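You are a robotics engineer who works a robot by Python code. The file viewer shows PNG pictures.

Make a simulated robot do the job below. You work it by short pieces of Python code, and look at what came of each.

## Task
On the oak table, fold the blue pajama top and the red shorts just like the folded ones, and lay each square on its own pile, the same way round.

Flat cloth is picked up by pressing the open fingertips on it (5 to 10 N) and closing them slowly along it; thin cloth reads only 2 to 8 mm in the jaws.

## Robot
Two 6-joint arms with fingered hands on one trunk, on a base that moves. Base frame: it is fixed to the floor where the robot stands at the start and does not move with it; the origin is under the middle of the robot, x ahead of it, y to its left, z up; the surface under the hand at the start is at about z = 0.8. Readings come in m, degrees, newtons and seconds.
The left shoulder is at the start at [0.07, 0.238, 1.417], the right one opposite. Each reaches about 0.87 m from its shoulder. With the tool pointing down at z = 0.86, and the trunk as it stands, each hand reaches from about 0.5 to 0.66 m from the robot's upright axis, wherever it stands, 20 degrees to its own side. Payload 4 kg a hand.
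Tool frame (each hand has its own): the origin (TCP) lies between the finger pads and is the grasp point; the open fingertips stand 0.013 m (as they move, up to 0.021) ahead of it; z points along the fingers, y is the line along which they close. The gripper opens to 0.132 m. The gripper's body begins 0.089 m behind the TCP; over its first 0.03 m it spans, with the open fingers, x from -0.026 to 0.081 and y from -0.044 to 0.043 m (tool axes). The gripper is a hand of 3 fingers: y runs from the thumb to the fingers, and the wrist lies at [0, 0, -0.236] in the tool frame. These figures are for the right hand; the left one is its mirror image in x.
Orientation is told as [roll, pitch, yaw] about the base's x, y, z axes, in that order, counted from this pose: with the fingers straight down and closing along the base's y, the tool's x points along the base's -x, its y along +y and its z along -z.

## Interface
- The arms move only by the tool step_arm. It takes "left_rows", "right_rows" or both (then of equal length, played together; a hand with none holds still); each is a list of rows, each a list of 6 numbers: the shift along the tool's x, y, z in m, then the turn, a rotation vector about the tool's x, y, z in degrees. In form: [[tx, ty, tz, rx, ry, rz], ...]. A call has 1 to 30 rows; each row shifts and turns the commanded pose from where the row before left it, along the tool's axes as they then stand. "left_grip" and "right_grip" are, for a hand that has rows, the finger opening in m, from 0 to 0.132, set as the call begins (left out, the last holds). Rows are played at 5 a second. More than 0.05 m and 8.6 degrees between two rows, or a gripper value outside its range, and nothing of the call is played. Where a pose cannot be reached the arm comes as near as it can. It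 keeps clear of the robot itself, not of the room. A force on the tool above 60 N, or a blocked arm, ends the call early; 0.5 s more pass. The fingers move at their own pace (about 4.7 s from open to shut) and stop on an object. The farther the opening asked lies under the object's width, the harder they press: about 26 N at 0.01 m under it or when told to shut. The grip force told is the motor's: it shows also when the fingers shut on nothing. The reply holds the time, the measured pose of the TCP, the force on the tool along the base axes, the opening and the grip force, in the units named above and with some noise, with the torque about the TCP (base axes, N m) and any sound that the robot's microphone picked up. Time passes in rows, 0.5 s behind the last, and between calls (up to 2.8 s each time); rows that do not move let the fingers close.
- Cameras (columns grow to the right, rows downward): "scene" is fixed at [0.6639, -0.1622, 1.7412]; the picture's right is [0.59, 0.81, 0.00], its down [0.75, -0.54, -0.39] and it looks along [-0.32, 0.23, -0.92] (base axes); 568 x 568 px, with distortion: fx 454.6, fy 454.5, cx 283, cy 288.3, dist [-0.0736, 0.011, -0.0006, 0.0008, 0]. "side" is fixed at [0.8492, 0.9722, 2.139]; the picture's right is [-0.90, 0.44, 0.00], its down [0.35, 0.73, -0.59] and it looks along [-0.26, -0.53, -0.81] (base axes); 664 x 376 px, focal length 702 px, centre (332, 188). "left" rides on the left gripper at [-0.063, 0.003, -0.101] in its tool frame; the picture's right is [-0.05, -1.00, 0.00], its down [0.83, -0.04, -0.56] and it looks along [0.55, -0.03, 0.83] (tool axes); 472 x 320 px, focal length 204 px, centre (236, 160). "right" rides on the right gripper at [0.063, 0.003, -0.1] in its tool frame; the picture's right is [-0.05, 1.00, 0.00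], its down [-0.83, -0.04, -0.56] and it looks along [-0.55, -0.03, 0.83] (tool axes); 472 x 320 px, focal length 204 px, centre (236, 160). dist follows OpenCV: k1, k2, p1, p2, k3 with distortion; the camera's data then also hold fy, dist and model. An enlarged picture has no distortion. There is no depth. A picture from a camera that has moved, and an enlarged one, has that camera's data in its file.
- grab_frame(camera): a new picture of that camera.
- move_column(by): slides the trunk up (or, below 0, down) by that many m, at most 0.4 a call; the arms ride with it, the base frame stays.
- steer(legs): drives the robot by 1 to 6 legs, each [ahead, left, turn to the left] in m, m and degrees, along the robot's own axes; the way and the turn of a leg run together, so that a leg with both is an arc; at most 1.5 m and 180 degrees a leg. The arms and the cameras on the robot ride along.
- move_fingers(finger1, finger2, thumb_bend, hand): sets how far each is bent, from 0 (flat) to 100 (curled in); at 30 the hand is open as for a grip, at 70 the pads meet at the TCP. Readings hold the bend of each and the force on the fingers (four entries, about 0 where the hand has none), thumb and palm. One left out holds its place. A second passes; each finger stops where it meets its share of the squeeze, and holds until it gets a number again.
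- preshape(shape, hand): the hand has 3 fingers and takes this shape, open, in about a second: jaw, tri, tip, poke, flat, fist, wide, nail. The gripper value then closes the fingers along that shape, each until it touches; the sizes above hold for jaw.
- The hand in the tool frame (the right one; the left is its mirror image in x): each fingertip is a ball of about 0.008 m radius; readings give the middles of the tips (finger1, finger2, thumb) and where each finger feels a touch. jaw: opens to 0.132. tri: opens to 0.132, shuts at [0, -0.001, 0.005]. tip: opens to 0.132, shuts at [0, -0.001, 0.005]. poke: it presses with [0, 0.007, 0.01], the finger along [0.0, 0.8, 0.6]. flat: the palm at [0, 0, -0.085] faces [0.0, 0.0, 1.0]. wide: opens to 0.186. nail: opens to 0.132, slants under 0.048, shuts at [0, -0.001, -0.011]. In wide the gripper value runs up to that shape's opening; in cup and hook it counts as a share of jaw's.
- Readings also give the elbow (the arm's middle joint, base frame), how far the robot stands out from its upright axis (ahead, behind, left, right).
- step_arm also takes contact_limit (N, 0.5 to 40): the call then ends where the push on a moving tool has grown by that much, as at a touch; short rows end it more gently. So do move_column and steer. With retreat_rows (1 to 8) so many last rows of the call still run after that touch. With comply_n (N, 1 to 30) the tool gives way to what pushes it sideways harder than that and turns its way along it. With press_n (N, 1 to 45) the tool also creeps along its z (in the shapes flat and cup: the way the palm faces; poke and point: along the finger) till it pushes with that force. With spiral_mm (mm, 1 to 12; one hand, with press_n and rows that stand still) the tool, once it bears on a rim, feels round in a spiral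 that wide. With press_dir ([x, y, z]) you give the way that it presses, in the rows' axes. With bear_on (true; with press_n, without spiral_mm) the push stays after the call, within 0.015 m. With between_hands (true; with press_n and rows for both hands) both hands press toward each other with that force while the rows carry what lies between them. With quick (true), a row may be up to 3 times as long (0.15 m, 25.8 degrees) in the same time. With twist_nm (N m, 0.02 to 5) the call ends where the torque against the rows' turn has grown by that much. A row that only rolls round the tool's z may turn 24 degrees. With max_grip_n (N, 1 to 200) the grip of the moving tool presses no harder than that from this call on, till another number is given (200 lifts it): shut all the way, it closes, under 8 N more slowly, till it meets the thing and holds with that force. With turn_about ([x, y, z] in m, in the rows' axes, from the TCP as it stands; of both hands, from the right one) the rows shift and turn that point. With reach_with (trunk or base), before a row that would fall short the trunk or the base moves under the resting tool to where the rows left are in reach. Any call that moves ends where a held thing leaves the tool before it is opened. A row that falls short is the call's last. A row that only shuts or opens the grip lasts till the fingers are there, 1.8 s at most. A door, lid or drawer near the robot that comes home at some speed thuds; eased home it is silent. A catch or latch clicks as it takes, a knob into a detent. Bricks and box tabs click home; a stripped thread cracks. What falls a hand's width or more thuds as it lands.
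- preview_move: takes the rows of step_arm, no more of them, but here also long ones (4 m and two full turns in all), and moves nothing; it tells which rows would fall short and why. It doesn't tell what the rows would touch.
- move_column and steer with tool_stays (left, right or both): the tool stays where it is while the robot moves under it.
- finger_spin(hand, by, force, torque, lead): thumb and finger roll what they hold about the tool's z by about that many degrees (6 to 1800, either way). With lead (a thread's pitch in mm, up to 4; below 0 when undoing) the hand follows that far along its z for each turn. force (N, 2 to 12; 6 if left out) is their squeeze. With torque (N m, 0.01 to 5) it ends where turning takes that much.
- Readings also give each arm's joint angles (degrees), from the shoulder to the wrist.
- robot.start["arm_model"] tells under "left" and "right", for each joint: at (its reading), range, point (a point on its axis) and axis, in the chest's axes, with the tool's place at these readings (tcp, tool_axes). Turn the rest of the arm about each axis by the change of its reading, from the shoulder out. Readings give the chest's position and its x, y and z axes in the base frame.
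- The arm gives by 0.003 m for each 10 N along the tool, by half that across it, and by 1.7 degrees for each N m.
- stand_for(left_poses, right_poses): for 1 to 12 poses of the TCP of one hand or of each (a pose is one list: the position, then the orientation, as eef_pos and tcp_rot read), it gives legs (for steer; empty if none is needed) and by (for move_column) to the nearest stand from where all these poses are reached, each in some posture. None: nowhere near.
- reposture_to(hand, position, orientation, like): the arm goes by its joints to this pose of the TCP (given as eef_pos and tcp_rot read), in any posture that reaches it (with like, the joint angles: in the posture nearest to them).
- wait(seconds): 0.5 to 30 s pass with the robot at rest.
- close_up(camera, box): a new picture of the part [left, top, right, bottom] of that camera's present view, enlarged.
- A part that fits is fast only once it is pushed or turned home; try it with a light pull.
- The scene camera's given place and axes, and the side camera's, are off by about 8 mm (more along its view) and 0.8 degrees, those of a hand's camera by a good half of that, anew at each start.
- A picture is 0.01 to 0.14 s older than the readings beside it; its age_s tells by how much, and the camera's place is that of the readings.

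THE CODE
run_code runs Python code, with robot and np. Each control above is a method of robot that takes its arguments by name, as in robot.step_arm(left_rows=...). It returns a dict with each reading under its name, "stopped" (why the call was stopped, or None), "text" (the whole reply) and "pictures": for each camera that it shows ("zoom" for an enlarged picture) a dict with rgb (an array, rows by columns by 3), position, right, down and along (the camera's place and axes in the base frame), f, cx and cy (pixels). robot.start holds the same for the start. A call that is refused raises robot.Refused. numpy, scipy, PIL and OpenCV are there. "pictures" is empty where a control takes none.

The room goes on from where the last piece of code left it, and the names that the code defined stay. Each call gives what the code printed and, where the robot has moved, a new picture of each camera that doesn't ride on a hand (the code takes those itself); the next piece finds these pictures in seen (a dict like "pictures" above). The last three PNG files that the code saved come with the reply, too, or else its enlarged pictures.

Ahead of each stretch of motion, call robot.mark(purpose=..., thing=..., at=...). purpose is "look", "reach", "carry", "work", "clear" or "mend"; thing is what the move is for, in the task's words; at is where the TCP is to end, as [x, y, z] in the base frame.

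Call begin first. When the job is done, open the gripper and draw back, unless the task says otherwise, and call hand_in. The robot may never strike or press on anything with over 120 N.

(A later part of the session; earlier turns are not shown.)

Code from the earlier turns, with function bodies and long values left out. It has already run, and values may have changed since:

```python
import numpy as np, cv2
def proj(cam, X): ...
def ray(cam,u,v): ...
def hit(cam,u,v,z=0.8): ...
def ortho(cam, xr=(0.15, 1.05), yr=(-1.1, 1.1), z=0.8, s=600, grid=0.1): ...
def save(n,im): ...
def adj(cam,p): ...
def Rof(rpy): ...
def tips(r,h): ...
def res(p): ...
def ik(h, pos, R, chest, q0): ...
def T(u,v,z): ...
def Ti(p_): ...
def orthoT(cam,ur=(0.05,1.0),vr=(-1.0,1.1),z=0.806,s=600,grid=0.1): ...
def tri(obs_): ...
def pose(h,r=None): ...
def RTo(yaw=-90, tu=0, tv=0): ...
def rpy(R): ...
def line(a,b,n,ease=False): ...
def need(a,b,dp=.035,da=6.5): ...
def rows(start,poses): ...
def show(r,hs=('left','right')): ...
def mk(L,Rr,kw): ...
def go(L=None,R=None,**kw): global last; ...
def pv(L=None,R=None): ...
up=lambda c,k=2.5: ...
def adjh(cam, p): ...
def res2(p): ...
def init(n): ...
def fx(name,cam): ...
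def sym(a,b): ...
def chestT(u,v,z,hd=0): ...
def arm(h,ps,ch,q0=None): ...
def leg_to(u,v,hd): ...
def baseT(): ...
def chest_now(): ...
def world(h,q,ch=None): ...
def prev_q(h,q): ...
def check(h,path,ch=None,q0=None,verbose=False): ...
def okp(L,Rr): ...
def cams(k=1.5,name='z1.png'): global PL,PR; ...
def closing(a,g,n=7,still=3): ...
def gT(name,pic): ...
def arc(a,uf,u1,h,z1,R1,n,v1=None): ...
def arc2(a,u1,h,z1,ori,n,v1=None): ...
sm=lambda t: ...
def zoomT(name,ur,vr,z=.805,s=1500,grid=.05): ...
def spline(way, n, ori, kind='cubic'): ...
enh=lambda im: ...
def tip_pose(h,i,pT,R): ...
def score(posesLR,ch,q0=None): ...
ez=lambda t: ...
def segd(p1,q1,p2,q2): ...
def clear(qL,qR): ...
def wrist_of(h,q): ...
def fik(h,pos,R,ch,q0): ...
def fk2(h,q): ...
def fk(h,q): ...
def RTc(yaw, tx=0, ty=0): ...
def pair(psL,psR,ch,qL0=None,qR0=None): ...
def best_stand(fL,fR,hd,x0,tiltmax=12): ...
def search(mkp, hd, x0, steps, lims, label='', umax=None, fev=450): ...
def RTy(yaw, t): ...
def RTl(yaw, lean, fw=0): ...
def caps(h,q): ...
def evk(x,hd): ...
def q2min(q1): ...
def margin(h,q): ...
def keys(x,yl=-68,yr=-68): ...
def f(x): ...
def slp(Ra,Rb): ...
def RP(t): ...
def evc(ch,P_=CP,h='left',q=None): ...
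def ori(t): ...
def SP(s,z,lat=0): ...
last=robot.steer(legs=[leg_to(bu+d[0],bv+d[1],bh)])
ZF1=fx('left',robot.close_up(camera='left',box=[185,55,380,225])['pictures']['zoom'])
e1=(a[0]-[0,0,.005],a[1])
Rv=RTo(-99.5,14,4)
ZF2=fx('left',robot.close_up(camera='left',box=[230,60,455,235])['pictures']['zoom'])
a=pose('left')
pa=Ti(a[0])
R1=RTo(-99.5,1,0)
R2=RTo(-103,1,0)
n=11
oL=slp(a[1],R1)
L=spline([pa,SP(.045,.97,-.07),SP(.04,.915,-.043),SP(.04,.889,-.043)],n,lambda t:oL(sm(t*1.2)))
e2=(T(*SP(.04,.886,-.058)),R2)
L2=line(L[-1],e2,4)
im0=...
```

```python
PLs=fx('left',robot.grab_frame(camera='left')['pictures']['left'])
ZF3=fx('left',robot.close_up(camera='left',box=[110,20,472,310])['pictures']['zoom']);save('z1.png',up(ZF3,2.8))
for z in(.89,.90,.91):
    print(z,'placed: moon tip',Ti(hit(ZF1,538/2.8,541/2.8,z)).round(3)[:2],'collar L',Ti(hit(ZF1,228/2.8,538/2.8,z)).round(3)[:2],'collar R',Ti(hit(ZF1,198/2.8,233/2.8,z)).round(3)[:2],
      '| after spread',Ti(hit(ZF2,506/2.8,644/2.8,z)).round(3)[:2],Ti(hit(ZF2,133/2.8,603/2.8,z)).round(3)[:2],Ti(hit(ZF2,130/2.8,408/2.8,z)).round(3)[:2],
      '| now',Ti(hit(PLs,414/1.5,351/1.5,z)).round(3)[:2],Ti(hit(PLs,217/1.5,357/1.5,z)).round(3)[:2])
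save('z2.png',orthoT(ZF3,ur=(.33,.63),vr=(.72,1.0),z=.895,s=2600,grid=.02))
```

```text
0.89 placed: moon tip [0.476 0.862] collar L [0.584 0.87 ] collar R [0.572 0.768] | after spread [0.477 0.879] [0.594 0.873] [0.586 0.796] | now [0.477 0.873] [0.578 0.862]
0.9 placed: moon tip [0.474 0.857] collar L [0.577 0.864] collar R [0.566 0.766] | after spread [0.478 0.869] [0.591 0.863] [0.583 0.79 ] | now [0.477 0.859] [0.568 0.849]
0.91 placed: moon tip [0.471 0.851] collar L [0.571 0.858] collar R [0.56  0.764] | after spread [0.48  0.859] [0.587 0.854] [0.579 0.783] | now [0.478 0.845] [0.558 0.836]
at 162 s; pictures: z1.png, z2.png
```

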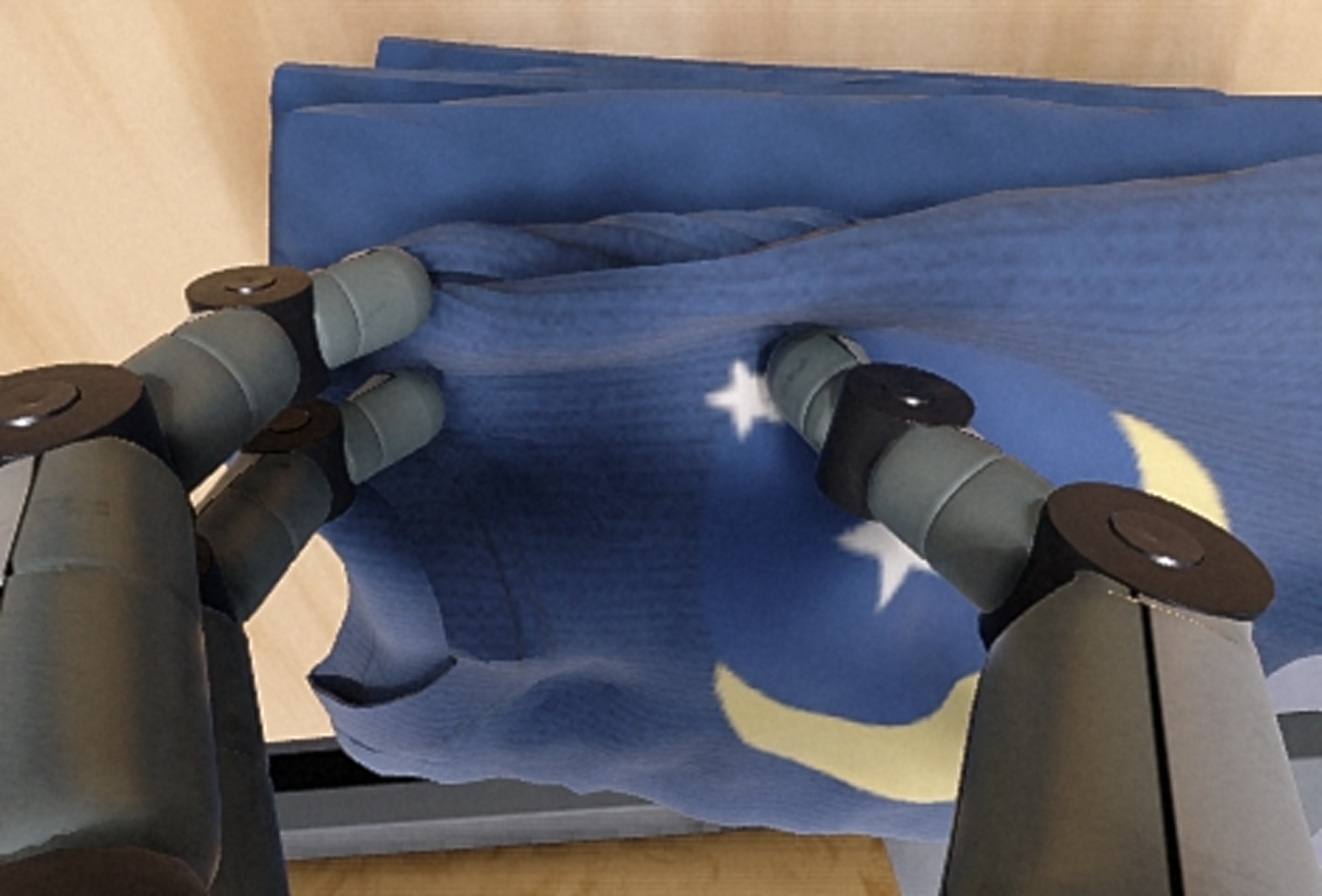

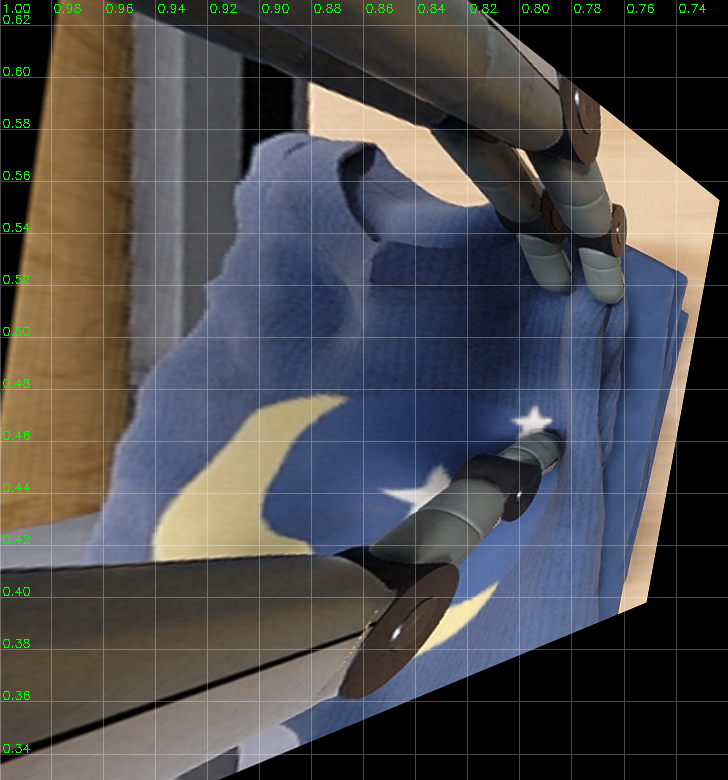

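```python
a=pose('left')
e3=(T(*SP(.04,.883,-.073)),RTo(-105,1,0))
L=line(a,e3,4)
p3=Ti(e3[0]);Rv=RTo(-99.5,16,-4)
oL=slp(e3[1],Rv)
L+=[e3]+spline([p3,p3+[0,0,.035],(.49,.765,.99),(.48,.74,1.05)],10,lambda t:oL(sm((t-.15)/.85)))
check('left',L)
if okp(L,None):
    robot.mark(purpose='mend',thing='blue pajama top',at=e3[0].tolist())
    go(L[:5],None)
    robot.mark(purpose='clear',thing='blue pajama top',at=L[-1][0].tolist())
    go(L[5:]+[L[-1]]*0,None,left_grip=.11)
    PLq=fx('left',robot.grab_frame(camera='left')['pictures']['left'])
    zz1=fx('scene',robot.close_up(camera='scene',box=[510,135,568,255])['pictures']['zoom']);save('z2.png',enh(up(zz1,1.5)))
    ZF4,o=zoomT('left',(.3,.62),(.72,1.0),z=.88,s=2000);save('z3.png',np.hstack([o,orthoT(zz1,ur=(.3,.62),vr=(.72,1.0),z=.88,s=2000,grid=.05)]))
    save('z1.png',up(ZF4,2.8))
```

```text
left margin (3.0, 14, 6) bad [] end [  20.    8.    0.  109.   10. -112.    4.]
every row is in reach
t 163.3 stopped None base [-0.0149, 0.5804, -18.1] chest [-0.0109, 0.5787, 1.3908]
left T [0.4898 0.776  0.8841] rpy [1.2, 0.2, -113.4] F [-0.3, 1.8, 3.3] w 0.0596 gf 0.1 q [22.4, 8.4, 0.0, 75.1, 7.8, -96.3, -7.6] ff [0.0, 0.0, 0.0, 0.0, 0.0, 0.0]
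right T [0.4239 0.1871 0.9549] rpy [18.1, -1.0, -108.0] F [0.7, -0.3, -0.7] w 0.0557 gf 0.0 q [17.9, 8.3, 0.0, 92.6, 7.4, -92.2, 0.0] ff [0.0, 0.1, 0.0, 0.0, 0.1, 0.0]
t 166.3 stopped None base [-0.0149, 0.5804, -18.1] chest [-0.0107, 0.5786, 1.3908]
left T [0.4796 0.7407 1.0492] rpy [16.4, -1.6, -107.7] F [-1.0, 0.2, -0.5] w 0.1104 gf 0.0 q [19.5, 7.9, 0.0, 109.6, 10.1, -112.3, 4.2] ff [0.0, 0.0, 0.0, 0.0, 0.0, 0.0]
right T [0.4241 0.187  0.9548] rpy [18.1, -1.0, -108.0] F [0.4, -0.3, -0.8] w 0.0557 gf 0.1 q [17.9, 8.3, 0.0, 92.6, 7.4, -92.2, 0.0] ff [0.1, 0.1, 0.1, 0.1, 0.1, 0.0]
at 166 s; pictures: scene, side, z2.png, z3.png, z1.png
```

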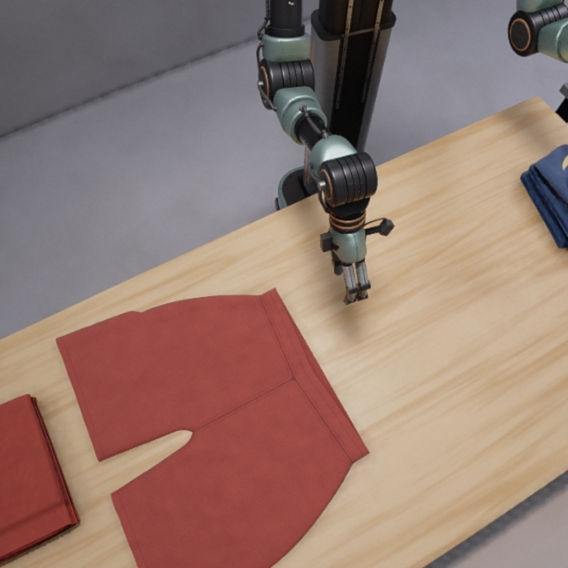

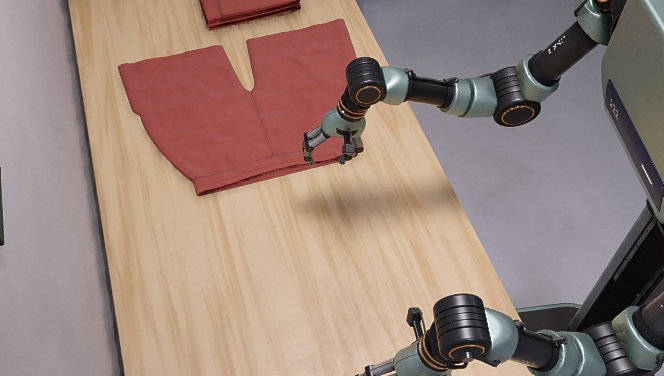

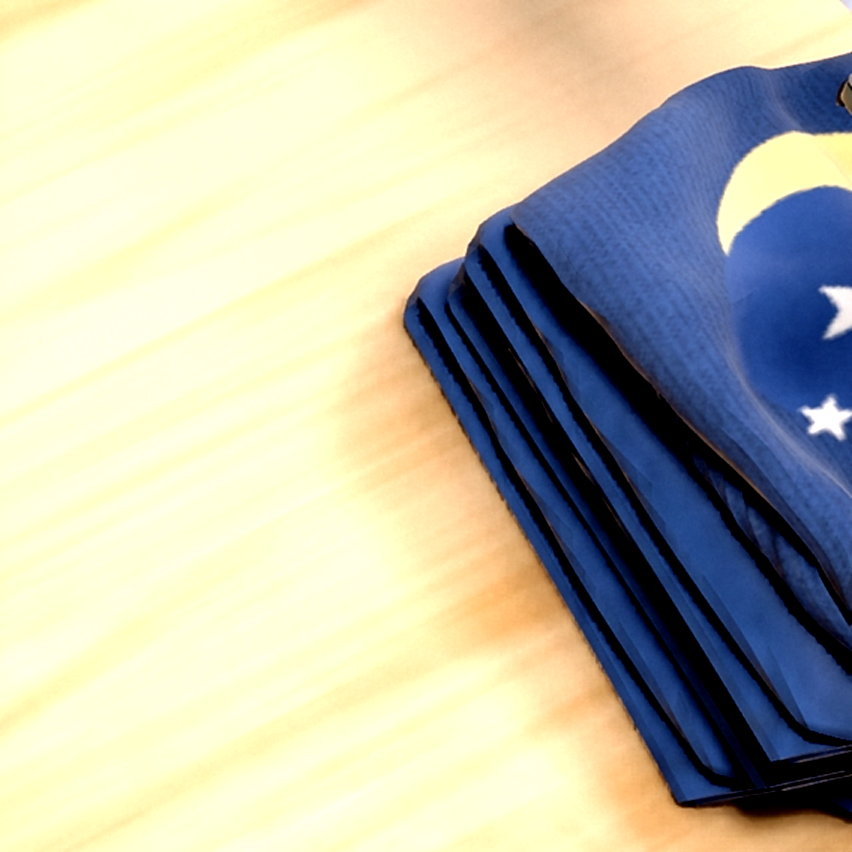

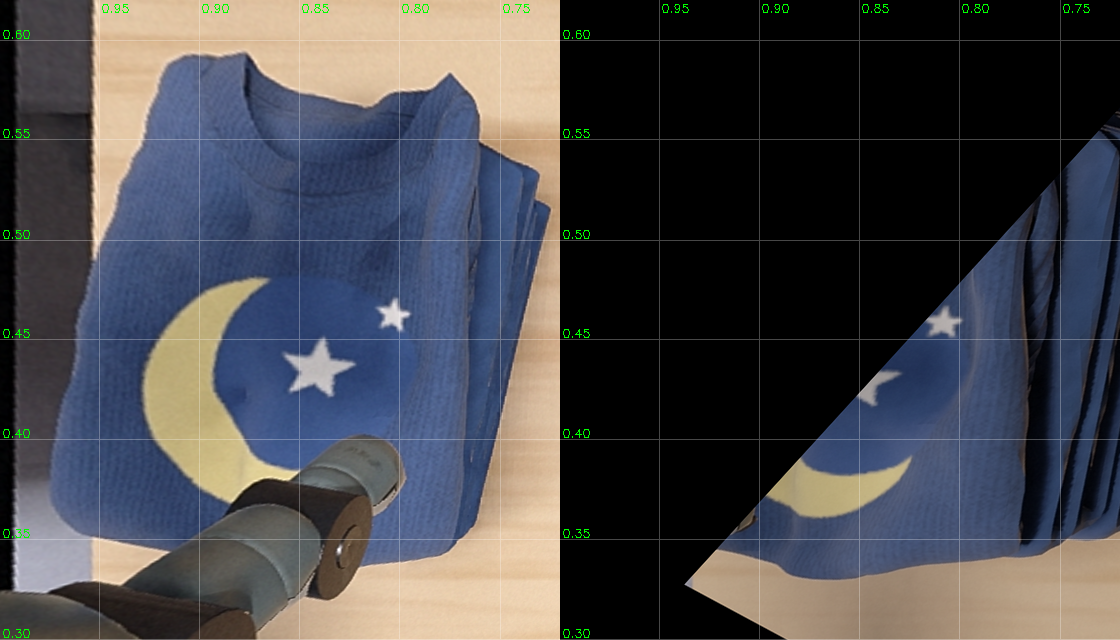

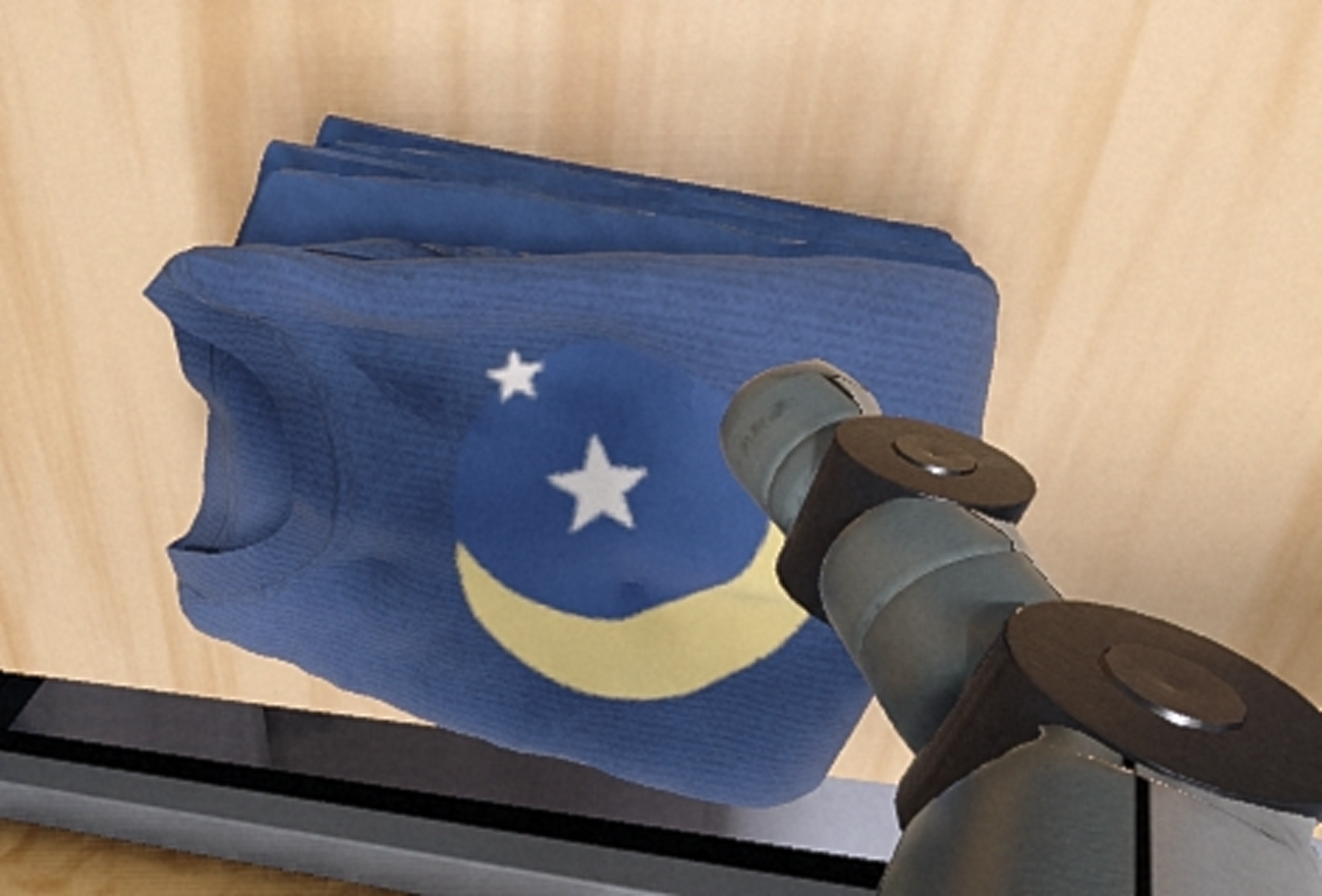

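```python
import inspect
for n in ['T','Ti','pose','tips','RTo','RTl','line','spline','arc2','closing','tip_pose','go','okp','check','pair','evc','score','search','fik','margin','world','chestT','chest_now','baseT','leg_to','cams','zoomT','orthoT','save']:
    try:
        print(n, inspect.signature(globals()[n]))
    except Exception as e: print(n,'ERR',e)
a=robot.grab_frame(camera='scene')['pictures']['scene']; b=robot.grab_frame(camera='side')['pictures']['side']
from PIL import Image
Image.fromarray(a['rgb']).resize((1136,1136)).save('s1.png'); Image.fromarray(b['rgb']).resize((1328,752)).save('s2.png')
print(baseT(), last['text'][:1500])
```

```text
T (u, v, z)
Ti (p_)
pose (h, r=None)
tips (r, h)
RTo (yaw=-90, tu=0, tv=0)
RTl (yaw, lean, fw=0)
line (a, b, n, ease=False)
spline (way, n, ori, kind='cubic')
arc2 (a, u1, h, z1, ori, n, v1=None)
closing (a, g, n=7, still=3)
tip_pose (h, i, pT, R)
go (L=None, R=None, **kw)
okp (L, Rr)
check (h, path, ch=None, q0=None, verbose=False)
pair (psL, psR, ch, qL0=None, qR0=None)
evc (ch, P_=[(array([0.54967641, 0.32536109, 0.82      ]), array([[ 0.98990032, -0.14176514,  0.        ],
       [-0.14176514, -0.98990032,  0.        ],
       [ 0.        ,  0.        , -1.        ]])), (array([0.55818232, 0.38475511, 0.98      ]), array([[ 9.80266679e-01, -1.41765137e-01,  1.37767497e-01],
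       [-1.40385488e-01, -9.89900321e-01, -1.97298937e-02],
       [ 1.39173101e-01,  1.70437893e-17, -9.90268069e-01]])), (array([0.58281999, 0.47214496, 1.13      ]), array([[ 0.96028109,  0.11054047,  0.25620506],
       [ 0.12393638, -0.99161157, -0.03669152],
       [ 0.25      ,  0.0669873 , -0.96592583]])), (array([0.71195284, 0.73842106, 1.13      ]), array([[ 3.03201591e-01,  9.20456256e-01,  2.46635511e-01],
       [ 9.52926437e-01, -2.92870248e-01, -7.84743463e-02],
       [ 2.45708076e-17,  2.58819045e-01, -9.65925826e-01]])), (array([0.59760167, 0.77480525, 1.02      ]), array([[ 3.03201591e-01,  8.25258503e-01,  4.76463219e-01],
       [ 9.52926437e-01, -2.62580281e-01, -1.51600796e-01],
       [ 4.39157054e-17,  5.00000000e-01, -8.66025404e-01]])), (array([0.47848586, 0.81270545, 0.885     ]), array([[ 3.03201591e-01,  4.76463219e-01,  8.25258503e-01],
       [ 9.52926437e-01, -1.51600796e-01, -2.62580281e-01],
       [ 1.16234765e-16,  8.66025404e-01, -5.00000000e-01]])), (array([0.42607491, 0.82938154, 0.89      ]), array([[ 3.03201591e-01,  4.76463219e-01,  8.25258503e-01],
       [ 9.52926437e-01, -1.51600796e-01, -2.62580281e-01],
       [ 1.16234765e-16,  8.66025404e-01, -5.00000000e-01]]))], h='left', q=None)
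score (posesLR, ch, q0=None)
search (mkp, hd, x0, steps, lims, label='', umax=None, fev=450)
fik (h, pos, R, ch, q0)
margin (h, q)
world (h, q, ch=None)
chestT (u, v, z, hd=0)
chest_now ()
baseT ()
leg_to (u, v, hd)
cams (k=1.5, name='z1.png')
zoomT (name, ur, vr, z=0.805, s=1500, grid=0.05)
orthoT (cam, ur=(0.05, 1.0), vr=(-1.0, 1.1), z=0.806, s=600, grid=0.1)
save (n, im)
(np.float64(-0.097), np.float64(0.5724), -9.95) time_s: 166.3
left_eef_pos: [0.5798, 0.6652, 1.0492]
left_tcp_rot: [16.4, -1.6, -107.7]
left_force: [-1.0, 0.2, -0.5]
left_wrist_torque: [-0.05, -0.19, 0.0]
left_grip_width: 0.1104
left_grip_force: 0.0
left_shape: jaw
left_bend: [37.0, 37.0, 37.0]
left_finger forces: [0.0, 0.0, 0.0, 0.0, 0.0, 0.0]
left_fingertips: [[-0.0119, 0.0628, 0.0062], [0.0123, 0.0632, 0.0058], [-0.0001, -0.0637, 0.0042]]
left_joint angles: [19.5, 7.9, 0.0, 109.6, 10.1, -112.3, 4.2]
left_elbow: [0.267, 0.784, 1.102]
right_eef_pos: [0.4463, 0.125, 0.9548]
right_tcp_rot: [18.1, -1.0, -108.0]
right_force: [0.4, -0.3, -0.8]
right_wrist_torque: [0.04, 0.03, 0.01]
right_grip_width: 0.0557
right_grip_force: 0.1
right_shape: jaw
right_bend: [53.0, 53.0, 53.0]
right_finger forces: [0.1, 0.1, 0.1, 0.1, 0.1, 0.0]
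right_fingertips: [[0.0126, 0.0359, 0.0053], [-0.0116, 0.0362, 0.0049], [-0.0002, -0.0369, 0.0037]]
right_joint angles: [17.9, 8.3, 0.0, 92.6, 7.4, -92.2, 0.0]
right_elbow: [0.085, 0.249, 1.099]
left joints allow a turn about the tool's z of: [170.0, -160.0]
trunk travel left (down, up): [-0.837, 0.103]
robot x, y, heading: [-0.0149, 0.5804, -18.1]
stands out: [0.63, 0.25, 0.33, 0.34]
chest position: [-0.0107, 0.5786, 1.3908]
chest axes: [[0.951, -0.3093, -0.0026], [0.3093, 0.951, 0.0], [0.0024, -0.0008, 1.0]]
at 166 s; pictures: s1.png, s2.png
```

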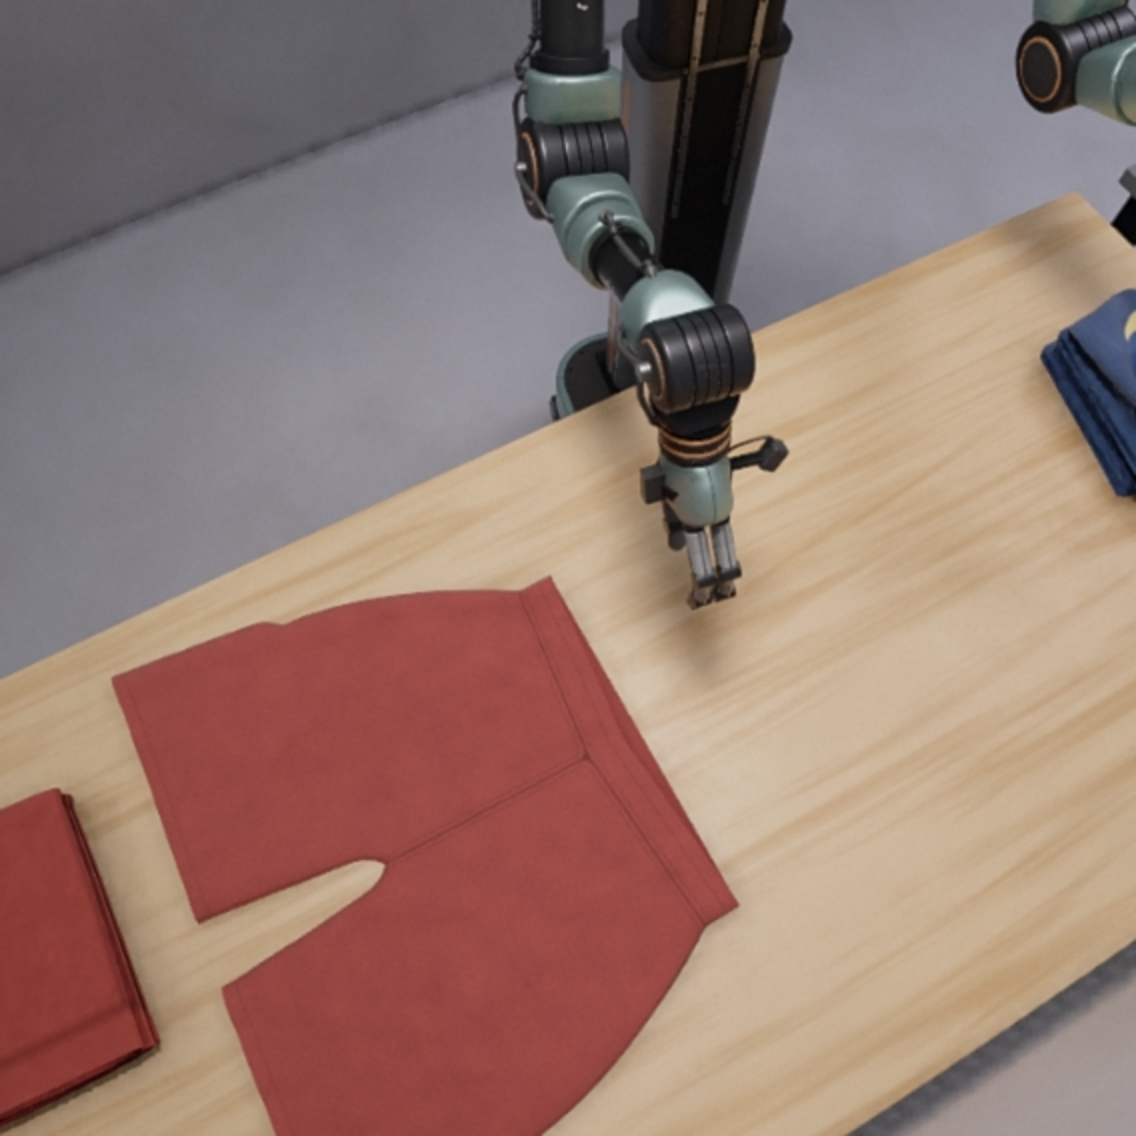

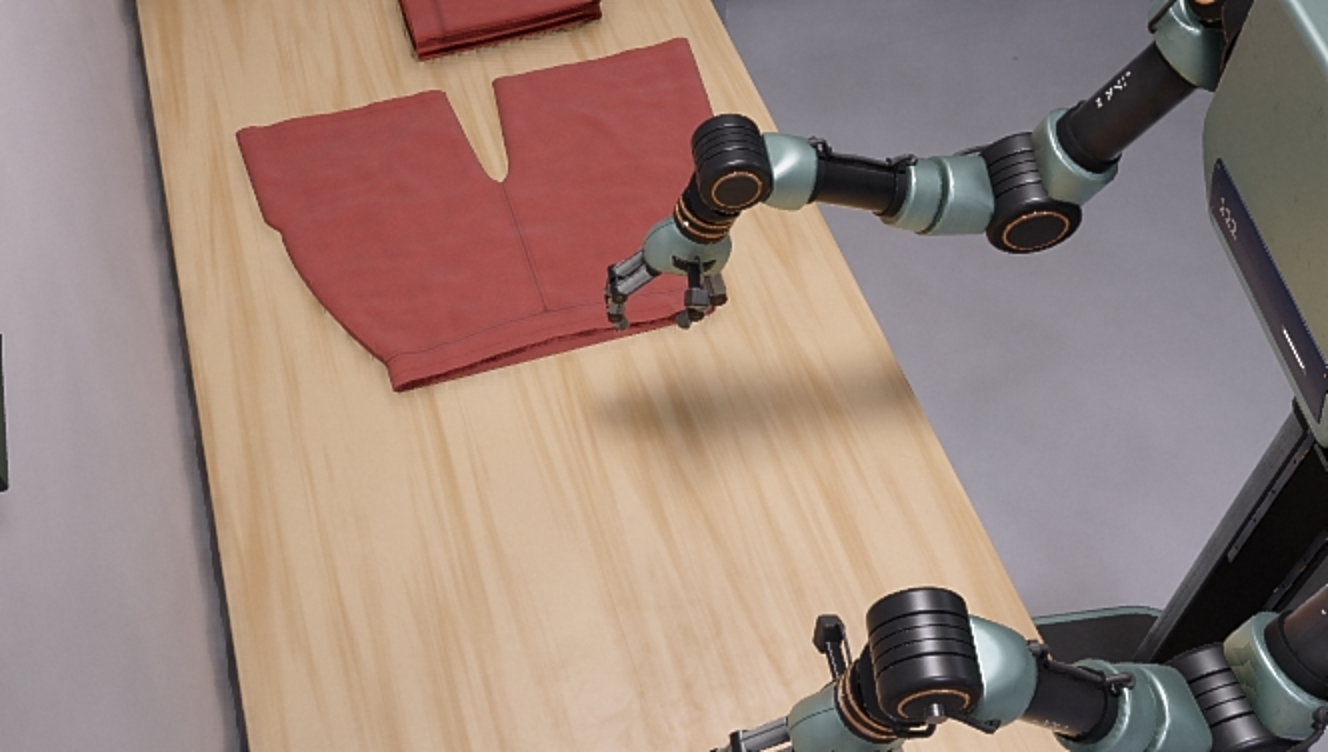

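```python
import dis
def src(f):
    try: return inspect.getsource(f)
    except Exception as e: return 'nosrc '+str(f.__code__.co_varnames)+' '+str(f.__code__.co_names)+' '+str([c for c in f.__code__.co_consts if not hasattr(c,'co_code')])
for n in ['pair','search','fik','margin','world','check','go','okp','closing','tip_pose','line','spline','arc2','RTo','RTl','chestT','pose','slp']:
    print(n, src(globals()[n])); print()
cam,o=zoomT('scene',(0.15,0.9),(-0.65,0.2),z=0.805,s=1200,grid=0.05)
save('o1.png',o)
```

```text
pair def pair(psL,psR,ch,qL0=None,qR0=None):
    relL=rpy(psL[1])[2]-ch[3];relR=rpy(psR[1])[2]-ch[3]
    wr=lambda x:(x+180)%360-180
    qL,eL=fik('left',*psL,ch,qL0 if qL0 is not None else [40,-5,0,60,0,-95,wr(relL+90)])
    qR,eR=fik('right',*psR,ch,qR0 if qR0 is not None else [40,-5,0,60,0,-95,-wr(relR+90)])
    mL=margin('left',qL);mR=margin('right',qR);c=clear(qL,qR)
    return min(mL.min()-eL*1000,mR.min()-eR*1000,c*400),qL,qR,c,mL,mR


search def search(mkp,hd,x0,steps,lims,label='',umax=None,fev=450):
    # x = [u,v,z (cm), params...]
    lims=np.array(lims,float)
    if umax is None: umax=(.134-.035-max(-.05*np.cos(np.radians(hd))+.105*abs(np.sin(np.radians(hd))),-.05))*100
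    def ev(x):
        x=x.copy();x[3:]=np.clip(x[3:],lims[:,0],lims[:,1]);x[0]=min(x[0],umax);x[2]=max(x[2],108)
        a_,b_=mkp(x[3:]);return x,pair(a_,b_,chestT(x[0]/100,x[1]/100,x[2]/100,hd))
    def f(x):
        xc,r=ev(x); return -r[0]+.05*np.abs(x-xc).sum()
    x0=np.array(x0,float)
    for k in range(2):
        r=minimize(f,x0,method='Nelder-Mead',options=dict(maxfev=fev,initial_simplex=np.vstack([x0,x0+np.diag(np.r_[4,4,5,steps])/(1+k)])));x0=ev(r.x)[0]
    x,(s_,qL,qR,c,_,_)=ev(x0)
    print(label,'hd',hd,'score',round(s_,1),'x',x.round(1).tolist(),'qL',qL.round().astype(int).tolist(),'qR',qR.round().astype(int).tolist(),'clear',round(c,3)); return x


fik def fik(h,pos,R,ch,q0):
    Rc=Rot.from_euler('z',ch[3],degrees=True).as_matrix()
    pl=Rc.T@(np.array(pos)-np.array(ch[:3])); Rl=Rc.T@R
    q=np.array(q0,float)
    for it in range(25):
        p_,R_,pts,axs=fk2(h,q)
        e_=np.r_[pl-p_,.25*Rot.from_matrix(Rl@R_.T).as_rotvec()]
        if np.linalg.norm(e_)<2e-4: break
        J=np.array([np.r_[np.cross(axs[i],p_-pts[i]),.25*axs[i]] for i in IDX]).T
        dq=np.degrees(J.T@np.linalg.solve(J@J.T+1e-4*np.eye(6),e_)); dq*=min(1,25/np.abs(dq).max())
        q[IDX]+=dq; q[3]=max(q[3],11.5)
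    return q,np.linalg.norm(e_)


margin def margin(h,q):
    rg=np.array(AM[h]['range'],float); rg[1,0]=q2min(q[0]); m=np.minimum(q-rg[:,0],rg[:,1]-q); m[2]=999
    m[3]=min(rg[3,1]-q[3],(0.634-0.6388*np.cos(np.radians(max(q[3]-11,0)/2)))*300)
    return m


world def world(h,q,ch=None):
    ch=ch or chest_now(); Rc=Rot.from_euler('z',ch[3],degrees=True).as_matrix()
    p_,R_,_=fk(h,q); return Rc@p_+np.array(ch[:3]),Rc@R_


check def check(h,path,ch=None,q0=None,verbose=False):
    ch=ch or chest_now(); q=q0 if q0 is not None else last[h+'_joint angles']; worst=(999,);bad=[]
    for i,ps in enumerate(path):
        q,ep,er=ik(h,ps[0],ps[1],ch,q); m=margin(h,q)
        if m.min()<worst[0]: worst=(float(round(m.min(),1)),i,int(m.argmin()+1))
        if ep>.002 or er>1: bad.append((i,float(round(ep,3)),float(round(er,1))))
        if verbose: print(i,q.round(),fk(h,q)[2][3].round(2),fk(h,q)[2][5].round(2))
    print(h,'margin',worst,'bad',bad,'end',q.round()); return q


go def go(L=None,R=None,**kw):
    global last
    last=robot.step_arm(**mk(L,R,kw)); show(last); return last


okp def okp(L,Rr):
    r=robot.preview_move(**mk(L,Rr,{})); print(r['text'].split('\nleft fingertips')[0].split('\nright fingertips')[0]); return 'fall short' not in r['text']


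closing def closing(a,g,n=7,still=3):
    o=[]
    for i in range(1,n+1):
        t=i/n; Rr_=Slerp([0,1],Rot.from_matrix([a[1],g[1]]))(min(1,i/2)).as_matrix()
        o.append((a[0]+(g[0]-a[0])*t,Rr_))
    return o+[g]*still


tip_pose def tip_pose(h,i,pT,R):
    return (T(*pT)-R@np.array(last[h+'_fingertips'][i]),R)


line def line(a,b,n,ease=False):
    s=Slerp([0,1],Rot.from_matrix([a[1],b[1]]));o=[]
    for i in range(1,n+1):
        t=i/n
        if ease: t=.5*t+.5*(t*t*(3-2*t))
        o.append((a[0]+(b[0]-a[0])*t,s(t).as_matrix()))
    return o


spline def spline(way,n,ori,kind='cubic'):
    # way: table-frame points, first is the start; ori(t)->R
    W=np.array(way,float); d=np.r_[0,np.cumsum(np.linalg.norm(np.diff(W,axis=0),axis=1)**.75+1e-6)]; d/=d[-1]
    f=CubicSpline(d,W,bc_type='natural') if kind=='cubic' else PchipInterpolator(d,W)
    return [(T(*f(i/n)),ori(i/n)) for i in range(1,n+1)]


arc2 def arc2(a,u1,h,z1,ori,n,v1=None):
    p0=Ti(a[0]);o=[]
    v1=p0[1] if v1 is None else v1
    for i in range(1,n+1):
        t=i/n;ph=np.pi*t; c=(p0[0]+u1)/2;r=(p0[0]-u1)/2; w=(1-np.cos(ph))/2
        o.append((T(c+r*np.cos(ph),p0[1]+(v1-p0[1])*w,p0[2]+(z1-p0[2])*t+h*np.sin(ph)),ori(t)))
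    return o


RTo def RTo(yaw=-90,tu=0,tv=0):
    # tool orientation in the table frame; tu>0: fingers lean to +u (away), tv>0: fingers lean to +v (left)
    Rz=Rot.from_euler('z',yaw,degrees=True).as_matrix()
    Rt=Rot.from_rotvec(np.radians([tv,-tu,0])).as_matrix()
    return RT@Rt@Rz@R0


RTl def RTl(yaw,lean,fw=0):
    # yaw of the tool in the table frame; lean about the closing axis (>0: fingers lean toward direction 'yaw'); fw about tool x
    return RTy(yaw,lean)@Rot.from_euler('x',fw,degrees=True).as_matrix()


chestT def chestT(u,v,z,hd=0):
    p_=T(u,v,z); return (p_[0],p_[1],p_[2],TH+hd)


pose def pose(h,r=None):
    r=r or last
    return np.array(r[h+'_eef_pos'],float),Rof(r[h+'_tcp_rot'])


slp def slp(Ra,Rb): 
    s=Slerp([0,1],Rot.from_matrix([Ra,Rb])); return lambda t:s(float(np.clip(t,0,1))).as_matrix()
at 166 s; pictures: o1.png
```

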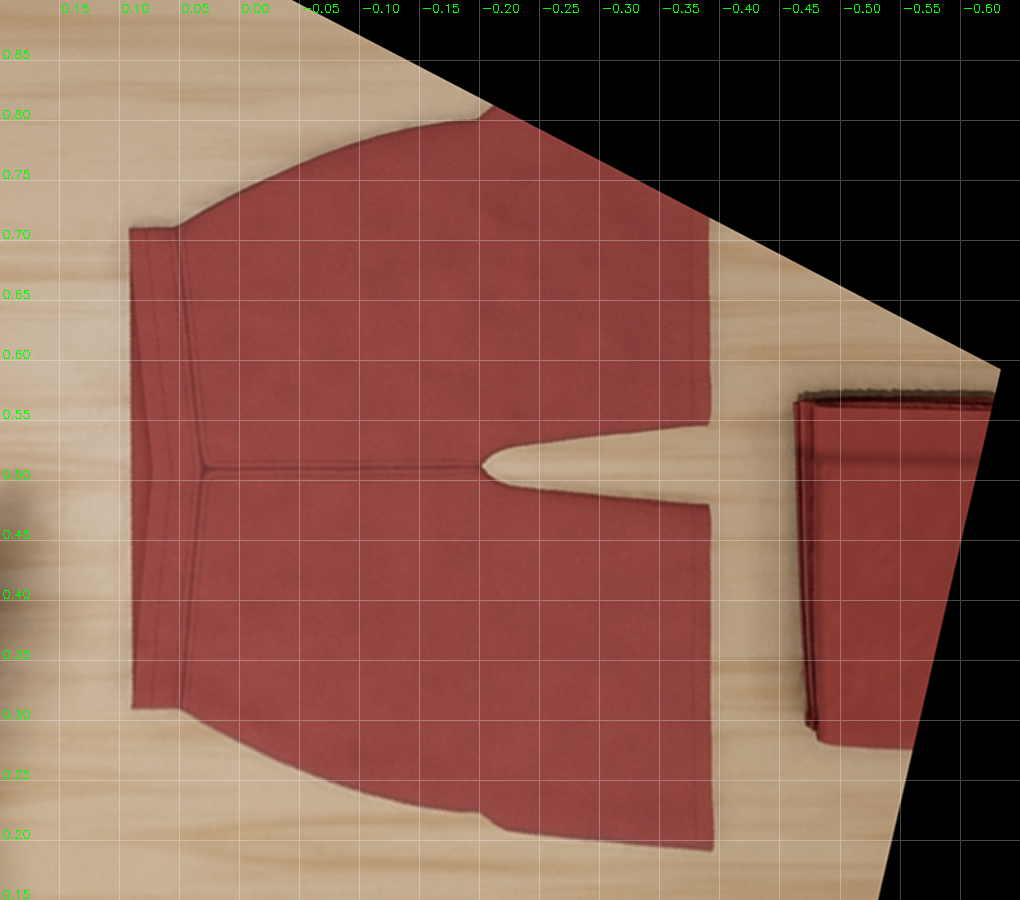

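```python
import time
t0=time.time()
def mkW2B(p):
    return (T(0.545,-0.188,0.818),RTl(0,p[0])),(T(0.775,-0.188,0.818),RTl(0,p[1]))
for hd in [20,30,40,50,60]:
    search(mkW2B,hd,[8,-50,118,0,15],[8,8],[(-25,25),(-25,25)],'W2B',fev=250)
print(time.time()-t0)
```

```text
W2B hd 20 score -13.4 x [11.0, -46.1, 111.4, -0.0, 25.0] qL [30, -25, 0, 99, -28, -128, 65] qR [75, -28, 0, 12, -26, -71, -39] clear -0.014
W2B hd 30 score -11.2 x [9.0, -50.5, 108.7, -4.9, 25.0] qL [46, -27, 0, 74, -24, -126, 67] qR [79, -20, 0, 12, -23, -74, -37] clear -0.026
W2B hd 40 score -10.3 x [3.5, -49.3, 117.9, -2.4, 25.0] qL [68, -32, 0, 15, -12, -88, 81] qR [71, -5, 0, 12, -21, -65, -39] clear -0.026
W2B hd 50 score -11.2 x [5.1, -57.3, 114.9, 6.7, 25.0] qL [73, -33, 0, 12, -7, -81, 72] qR [74, -1, 0, 12, -21, -69, -35] clear 0.01
W2B hd 60 score -14.6 x [3.3, -62.0, 108.0, 25.0, 25.0] qL [77, -36, 0, 12, 3, -69, 64] qR [77, 9, 0, 16, -18, -78, -37] clear 0.055
23.701658725738525
at 166 s; pictures: none, as the robot has not moved
```

```python
t0=time.time()
s2=np.sqrt(.5)
CL=np.array([0.710,0.092]);CR=np.array([0.830,-0.391])
dL=np.array([s2,s2]);dR=np.array([s2,-s2])
def mkA(p):
    return (T(*(CL-.039*dL),0.815),RTl(-45,p[0])),(T(*(CR-.039*dR),0.815),RTl(-135,-p[1]))
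for hd in [5,12,18]:
    search(mkA,hd,[10,-17,124,10,10],[4,4],[(0,12),(0,12)],'A',umax=11.,fev=150)
def mkB(p):
    return (T(0.455,-0.372,0.818),RTl(-180,p[0])),(T(0.218,-0.372,0.818),RTl(-180,p[1]))
for hd in [-35,-45,-55,-65]:
    search(mkB,hd,[-5,0,118,10,-10],[6,6],[(-20,20),(-20,20)],'B',fev=200)
print(time.time()-t0)
```

```text
A hd 5 score 11.3 x [11.0, -18.0, 121.7, 12.0, 12.0] qL [31, -1, 0, 81, 9, -104, 43] qR [47, 4, 0, 53, 11, -91, 48] clear 0.335
A hd 12 score 16.3 x [11.0, -27.5, 122.2, 12.0, 12.0] qL [39, 2, 0, 66, 12, -99, 34] qR [42, 2, 0, 61, 8, -93, 57] clear 0.335
A hd 18 score 13.9 x [11.0, -30.0, 119.2, 12.0, 12.0] qL [47, -3, 0, 57, 9, -98, 31] qR [39, 7, 0, 71, 12, -100, 62] clear 0.335
B hd -35 score -0.5 x [0.4, -0.9, 117.8, 19.9, -20.0] qL [64, -22, 0, 23, 7, -100, -34] qR [-7, -10, 0, 138, 3, -114, 54] clear 0.133
B hd -45 score 2.1 x [3.7, 4.0, 121.0, 20.0, -20.0] qL [56, -17, 0, 33, 8, -101, -29] qR [-3, -7, 0, 126, 8, -109, 47] clear 0.133
B hd -55 score 2.3 x [4.2, 12.7, 119.4, 1.6, -20.0] qL [59, -17, 0, 34, -7, -94, -20] qR [16, -7, 0, 107, 10, -110, 41] clear 0.096
B hd -65 score -3.9 x [-2.8, 17.3, 124.0, -19.6, 9.7] qL [64, -9, 0, 14, -24, -74, -11] qR [64, -25, 0, 12, -17, -86, 51] clear -0.01
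11.1395742893219
at 166 s; pictures: none, as the robot has not moved
```

```python
def level(h,yaw,lean,w=0.028):
    # orientation whose thumb and lowest finger are level at opening w
    s=1 if h=='right' else -1
    tp=np.array([[.012*s,w/2+.008,.005],[-.012*s,w/2+.008,.005],[0,-w/2-.009,.004]])
    best=min(np.arange(-10,10,.25),key=lambda f:abs((RTl(yaw,lean,f)@tp.T)[2,:2].min()-(RTl(yaw,lean,f)@tp.T)[2,2]))
    return RTl(yaw,lean,best)
UC=0.511
pL=CL-.061*dL; pR=CR-.061*dR; rL=pL[0]-UC; rR=pR[0]-UC
print(pL,pR,rL,rR)
def flap(ph,k=.97):
    ph=np.radians(ph)
    return (UC+rL*np.cos(ph),pL[1],0.822+k*rL*np.sin(ph)),(UC+rR*np.cos(ph),pR[1],0.822+k*rR*np.sin(ph))
for cz in [1.22,1.25,1.28]:
  for bu,bv,hd in [(0.10,-0.27,12),(0.11,-0.24,10)]:
    ch=chestT(bu,bv,cz,hd)
    r=pair((T(*pL,.815),level('left',-45,12)),(T(*pR,.815),level('right',-135,-12)),ch); out=[round(r[0],1)]
    a,b=flap(42)
    for tl,tr in [(15,25),(20,32),(25,40)]:
        r=pair((T(*a),RTo(-60,tl,-5)),(T(*b),RTo(-120,tr,5)),ch); out.append((round(r[4].min(),1),int(r[4].argmin()+1),round(r[5].min(),1),int(r[5].argmin()+1)))
    print(cz,bu,bv,hd,out)
```

```text
[0.66686649 0.04886649] [ 0.78686649 -0.34786649] 0.15586648634762057 0.27586648634762057
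1.22 0.1 -0.27 12 [np.float64(11.3), (np.float64(-1.4), 6, np.float64(-3.0), 6), (np.float64(2.4), 6, np.float64(1.0), 2), (np.float64(6.7), 6, np.float64(-3.6), 2)]
1.22 0.11 -0.24 10 [np.float64(9.1), (np.float64(-3.8), 6, np.float64(-4.4), 6), (np.float64(0.2), 6, np.float64(2.2), 6), (np.float64(4.7), 6, np.float64(-0.6), 2)]
1.25 0.1 -0.27 12 [np.float64(11.1), (np.float64(2.8), 6, np.float64(1.3), 6), (np.float64(6.8), 6, np.float64(0.4), 2), (np.float64(11.4), 6, np.float64(-4.1), 2)]
1.25 0.11 -0.24 10 [np.float64(8.9), (np.float64(0.7), 6, np.float64(0.0), 6), (np.float64(4.9), 6, np.float64(2.8), 2), (np.float64(8.7), 2, np.float64(-1.2), 2)]
1.28 0.1 -0.27 12 [np.float64(11.0), (np.float64(7.3), 6, np.float64(3.4), 2), (np.float64(11.2), 2, np.float64(-0.1), 2), (np.float64(11.3), 2, np.float64(-4.3), 2)]
1.28 0.11 -0.24 10 [np.float64(8.9), (np.float64(5.3), 6, np.float64(4.6), 6), (np.float64(8.4), 2, np.float64(2.3), 2), (np.float64(8.2), 2, np.float64(-1.5), 2)]
at 166 s; pictures: none, as the robot has not moved
```

```python
for cz in [1.28,1.30]:
  for bu,bv,hd in [(0.10,-0.27,12),(0.10,-0.29,13),(0.11,-0.29,12)]:
    ch=chestT(bu,bv,cz,hd)
    r=pair((T(*pL,.812),level('left',-45,12)),(T(*pR,.812),level('right',-135,-12)),ch); out=[(round(r[4].min(),1),int(r[4].argmin()+1),round(r[5].min(),1),int(r[5].argmin()+1))]
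    a,b=flap(45)
    for tl,tr in [(15,25),(20,30)]:
        r=pair((T(*a),RTo(-65,tl,-10)),(T(*b),RTo(-115,tr,15)),ch); out.append((round(r[4].min(),1),int(r[4].argmin()+1),round(r[5].min(),1),int(r[5].argmin()+1)))
    print(cz,bu,bv,hd,[tuple(float(x) for x in o) for o in out])
# rigid base move that takes the hands from flap 45 to flap 135
def rigid(a0,b0,a1,b1,base):
    a0,b0,a1,b1=[np.array(x[:2]) for x in (a0,b0,a1,b1)]
    th=np.arctan2(*(b1-a1)[::-1])-np.arctan2(*(b0-a0)[::-1]); th=(th+np.pi)%(2*np.pi)-np.pi
    Rm=np.array([[np.cos(th),-np.sin(th)],[np.sin(th),np.cos(th)]])
    p=Rm@(np.array(base[:2])-(a0+b0)/2)+(a1+b1)/2
    return p[0],p[1],base[2]+np.degrees(th)
B2=rigid(*flap(45),*flap(135),(0.10,-0.28,12)); print(B2)
ch=chestT(B2[0],B2[1],1.29,B2[2])
for tl in [0,10,20]:
    r=pair((T(UC-rL,pL[1],.825),RTo(-135,tl,-5)),(T(UC-rR,pR[1],.825),RTo(-45,tl,5)),ch); print(tl,r[1].round(),r[2].round(),r[4].min().round(1),r[5].min().round(1))
    r=pair((T(UC-rL-.06,pL[1]+.06,.825),RTo(-135,tl,-5)),(T(UC-rR-.06,pR[1]-.06,.825),RTo(-45,tl,5)),ch); print('  brush',r[1].round(),r[2].round(),r[4].min().round(1),r[5].min().round(1))
```

```text
1.28 0.1 -0.27 12 [(11.1, 2.0, 13.1, 2.0), (6.3, 6.0, 5.5, 6.0), (10.6, 6.0, 9.3, 2.0)]
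1.28 0.1 -0.29 13 [(12.7, 2.0, 12.2, 2.0), (7.1, 6.0, 5.5, 6.0), (11.4, 6.0, 6.2, 2.0)]
1.28 0.11 -0.29 12 [(13.4, 2.0, 10.4, 2.0), (6.3, 6.0, 4.9, 6.0), (10.8, 6.0, 3.1, 2.0)]
1.3 0.1 -0.27 12 [(11.1, 2.0, 11.1, 4.0), (9.3, 6.0, 8.6, 6.0), (13.6, 6.0, 8.9, 2.0)]
1.3 0.1 -0.29 13 [(12.7, 2.0, 10.9, 4.0), (10.0, 6.0, 8.0, 2.0), (14.3, 6.0, 5.8, 2.0)]
1.3 0.11 -0.29 12 [(13.4, 2.0, 10.5, 2.0), (9.2, 6.0, 5.2, 2.0), (13.8, 6.0, 2.8, 2.0)]
(np.float64(-0.20935097733626168), np.float64(-0.03802789189664116), np.float64(-12.144940117291089))
0 [  22.   -2.    0.   83.    3. -104.  -31.] [  18.   -2.    0.   89.    4. -108.  -56.] 8.6 6.7
  brush [  10.    6.    0.  100.   12. -108.  -30.] [  10.   12.    0.   99.   18. -110.  -53.] 6.6 5.4
10 [ 15.  -4.   0.  92.  -1. -97. -32.] [  11.   -0.    0.   98.    7. -100.  -55.] 5.4 8.8
  brush [   3.    6.    0.  108.    8. -100.  -30.] [  2.  16.   0. 107.  23. -99. -51.] 14.6 15.8
20 [  8.  -6.   0. 100.  -5. -87. -34.] [  4.   2.   0. 105.  10. -90. -55.] 3.2 10.6
  brush [ -5.   4.   0. 114.   4. -89. -31.] [ -5.  20.   0. 112.  27. -86. -49.] 13.1 28.9
at 166 s; pictures: none, as the robot has not moved
```

```python
robot.mark(purpose='reach',thing='red shorts',at=T(*pR,0.83).tolist())
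lg=leg_to(0.10,-0.275,12); print(lg)
last=robot.steer(legs=[lg]); show(last); print(baseT(),last['stopped'])
cams()
```

```text
[0.1829559166893112, -0.8560401336745327, 21.950000000000003]
t 170.7 stopped None base [0.0597, -0.2803, 3.3] chest [0.0639, -0.2829, 1.3908]
left T [0.5731 0.0973 1.0495] rpy [16.4, -1.5, -86.2] F [-0.6, -0.5, -0.5] w 0.1104 gf 0.0 q [19.5, 7.9, 0.0, 109.7, 10.1, -112.3, 4.2] ff [0.0, 0.0, 0.0, 0.0, 0.1, 0.1]
right T [ 0.7244 -0.4383  0.9542] rpy [18.1, -0.8, -86.5] F [0.6, -0.3, -0.9] w 0.0557 gf 0.2 q [17.9, 8.3, 0.0, 92.7, 7.5, -92.3, 0.0] ff [0.1, 0.0, 0.1, 0.0, 0.0, 0.0]
(np.float64(0.0988), np.float64(-0.269), 11.45) None
at 171 s; pictures: scene, side, z1.png
```

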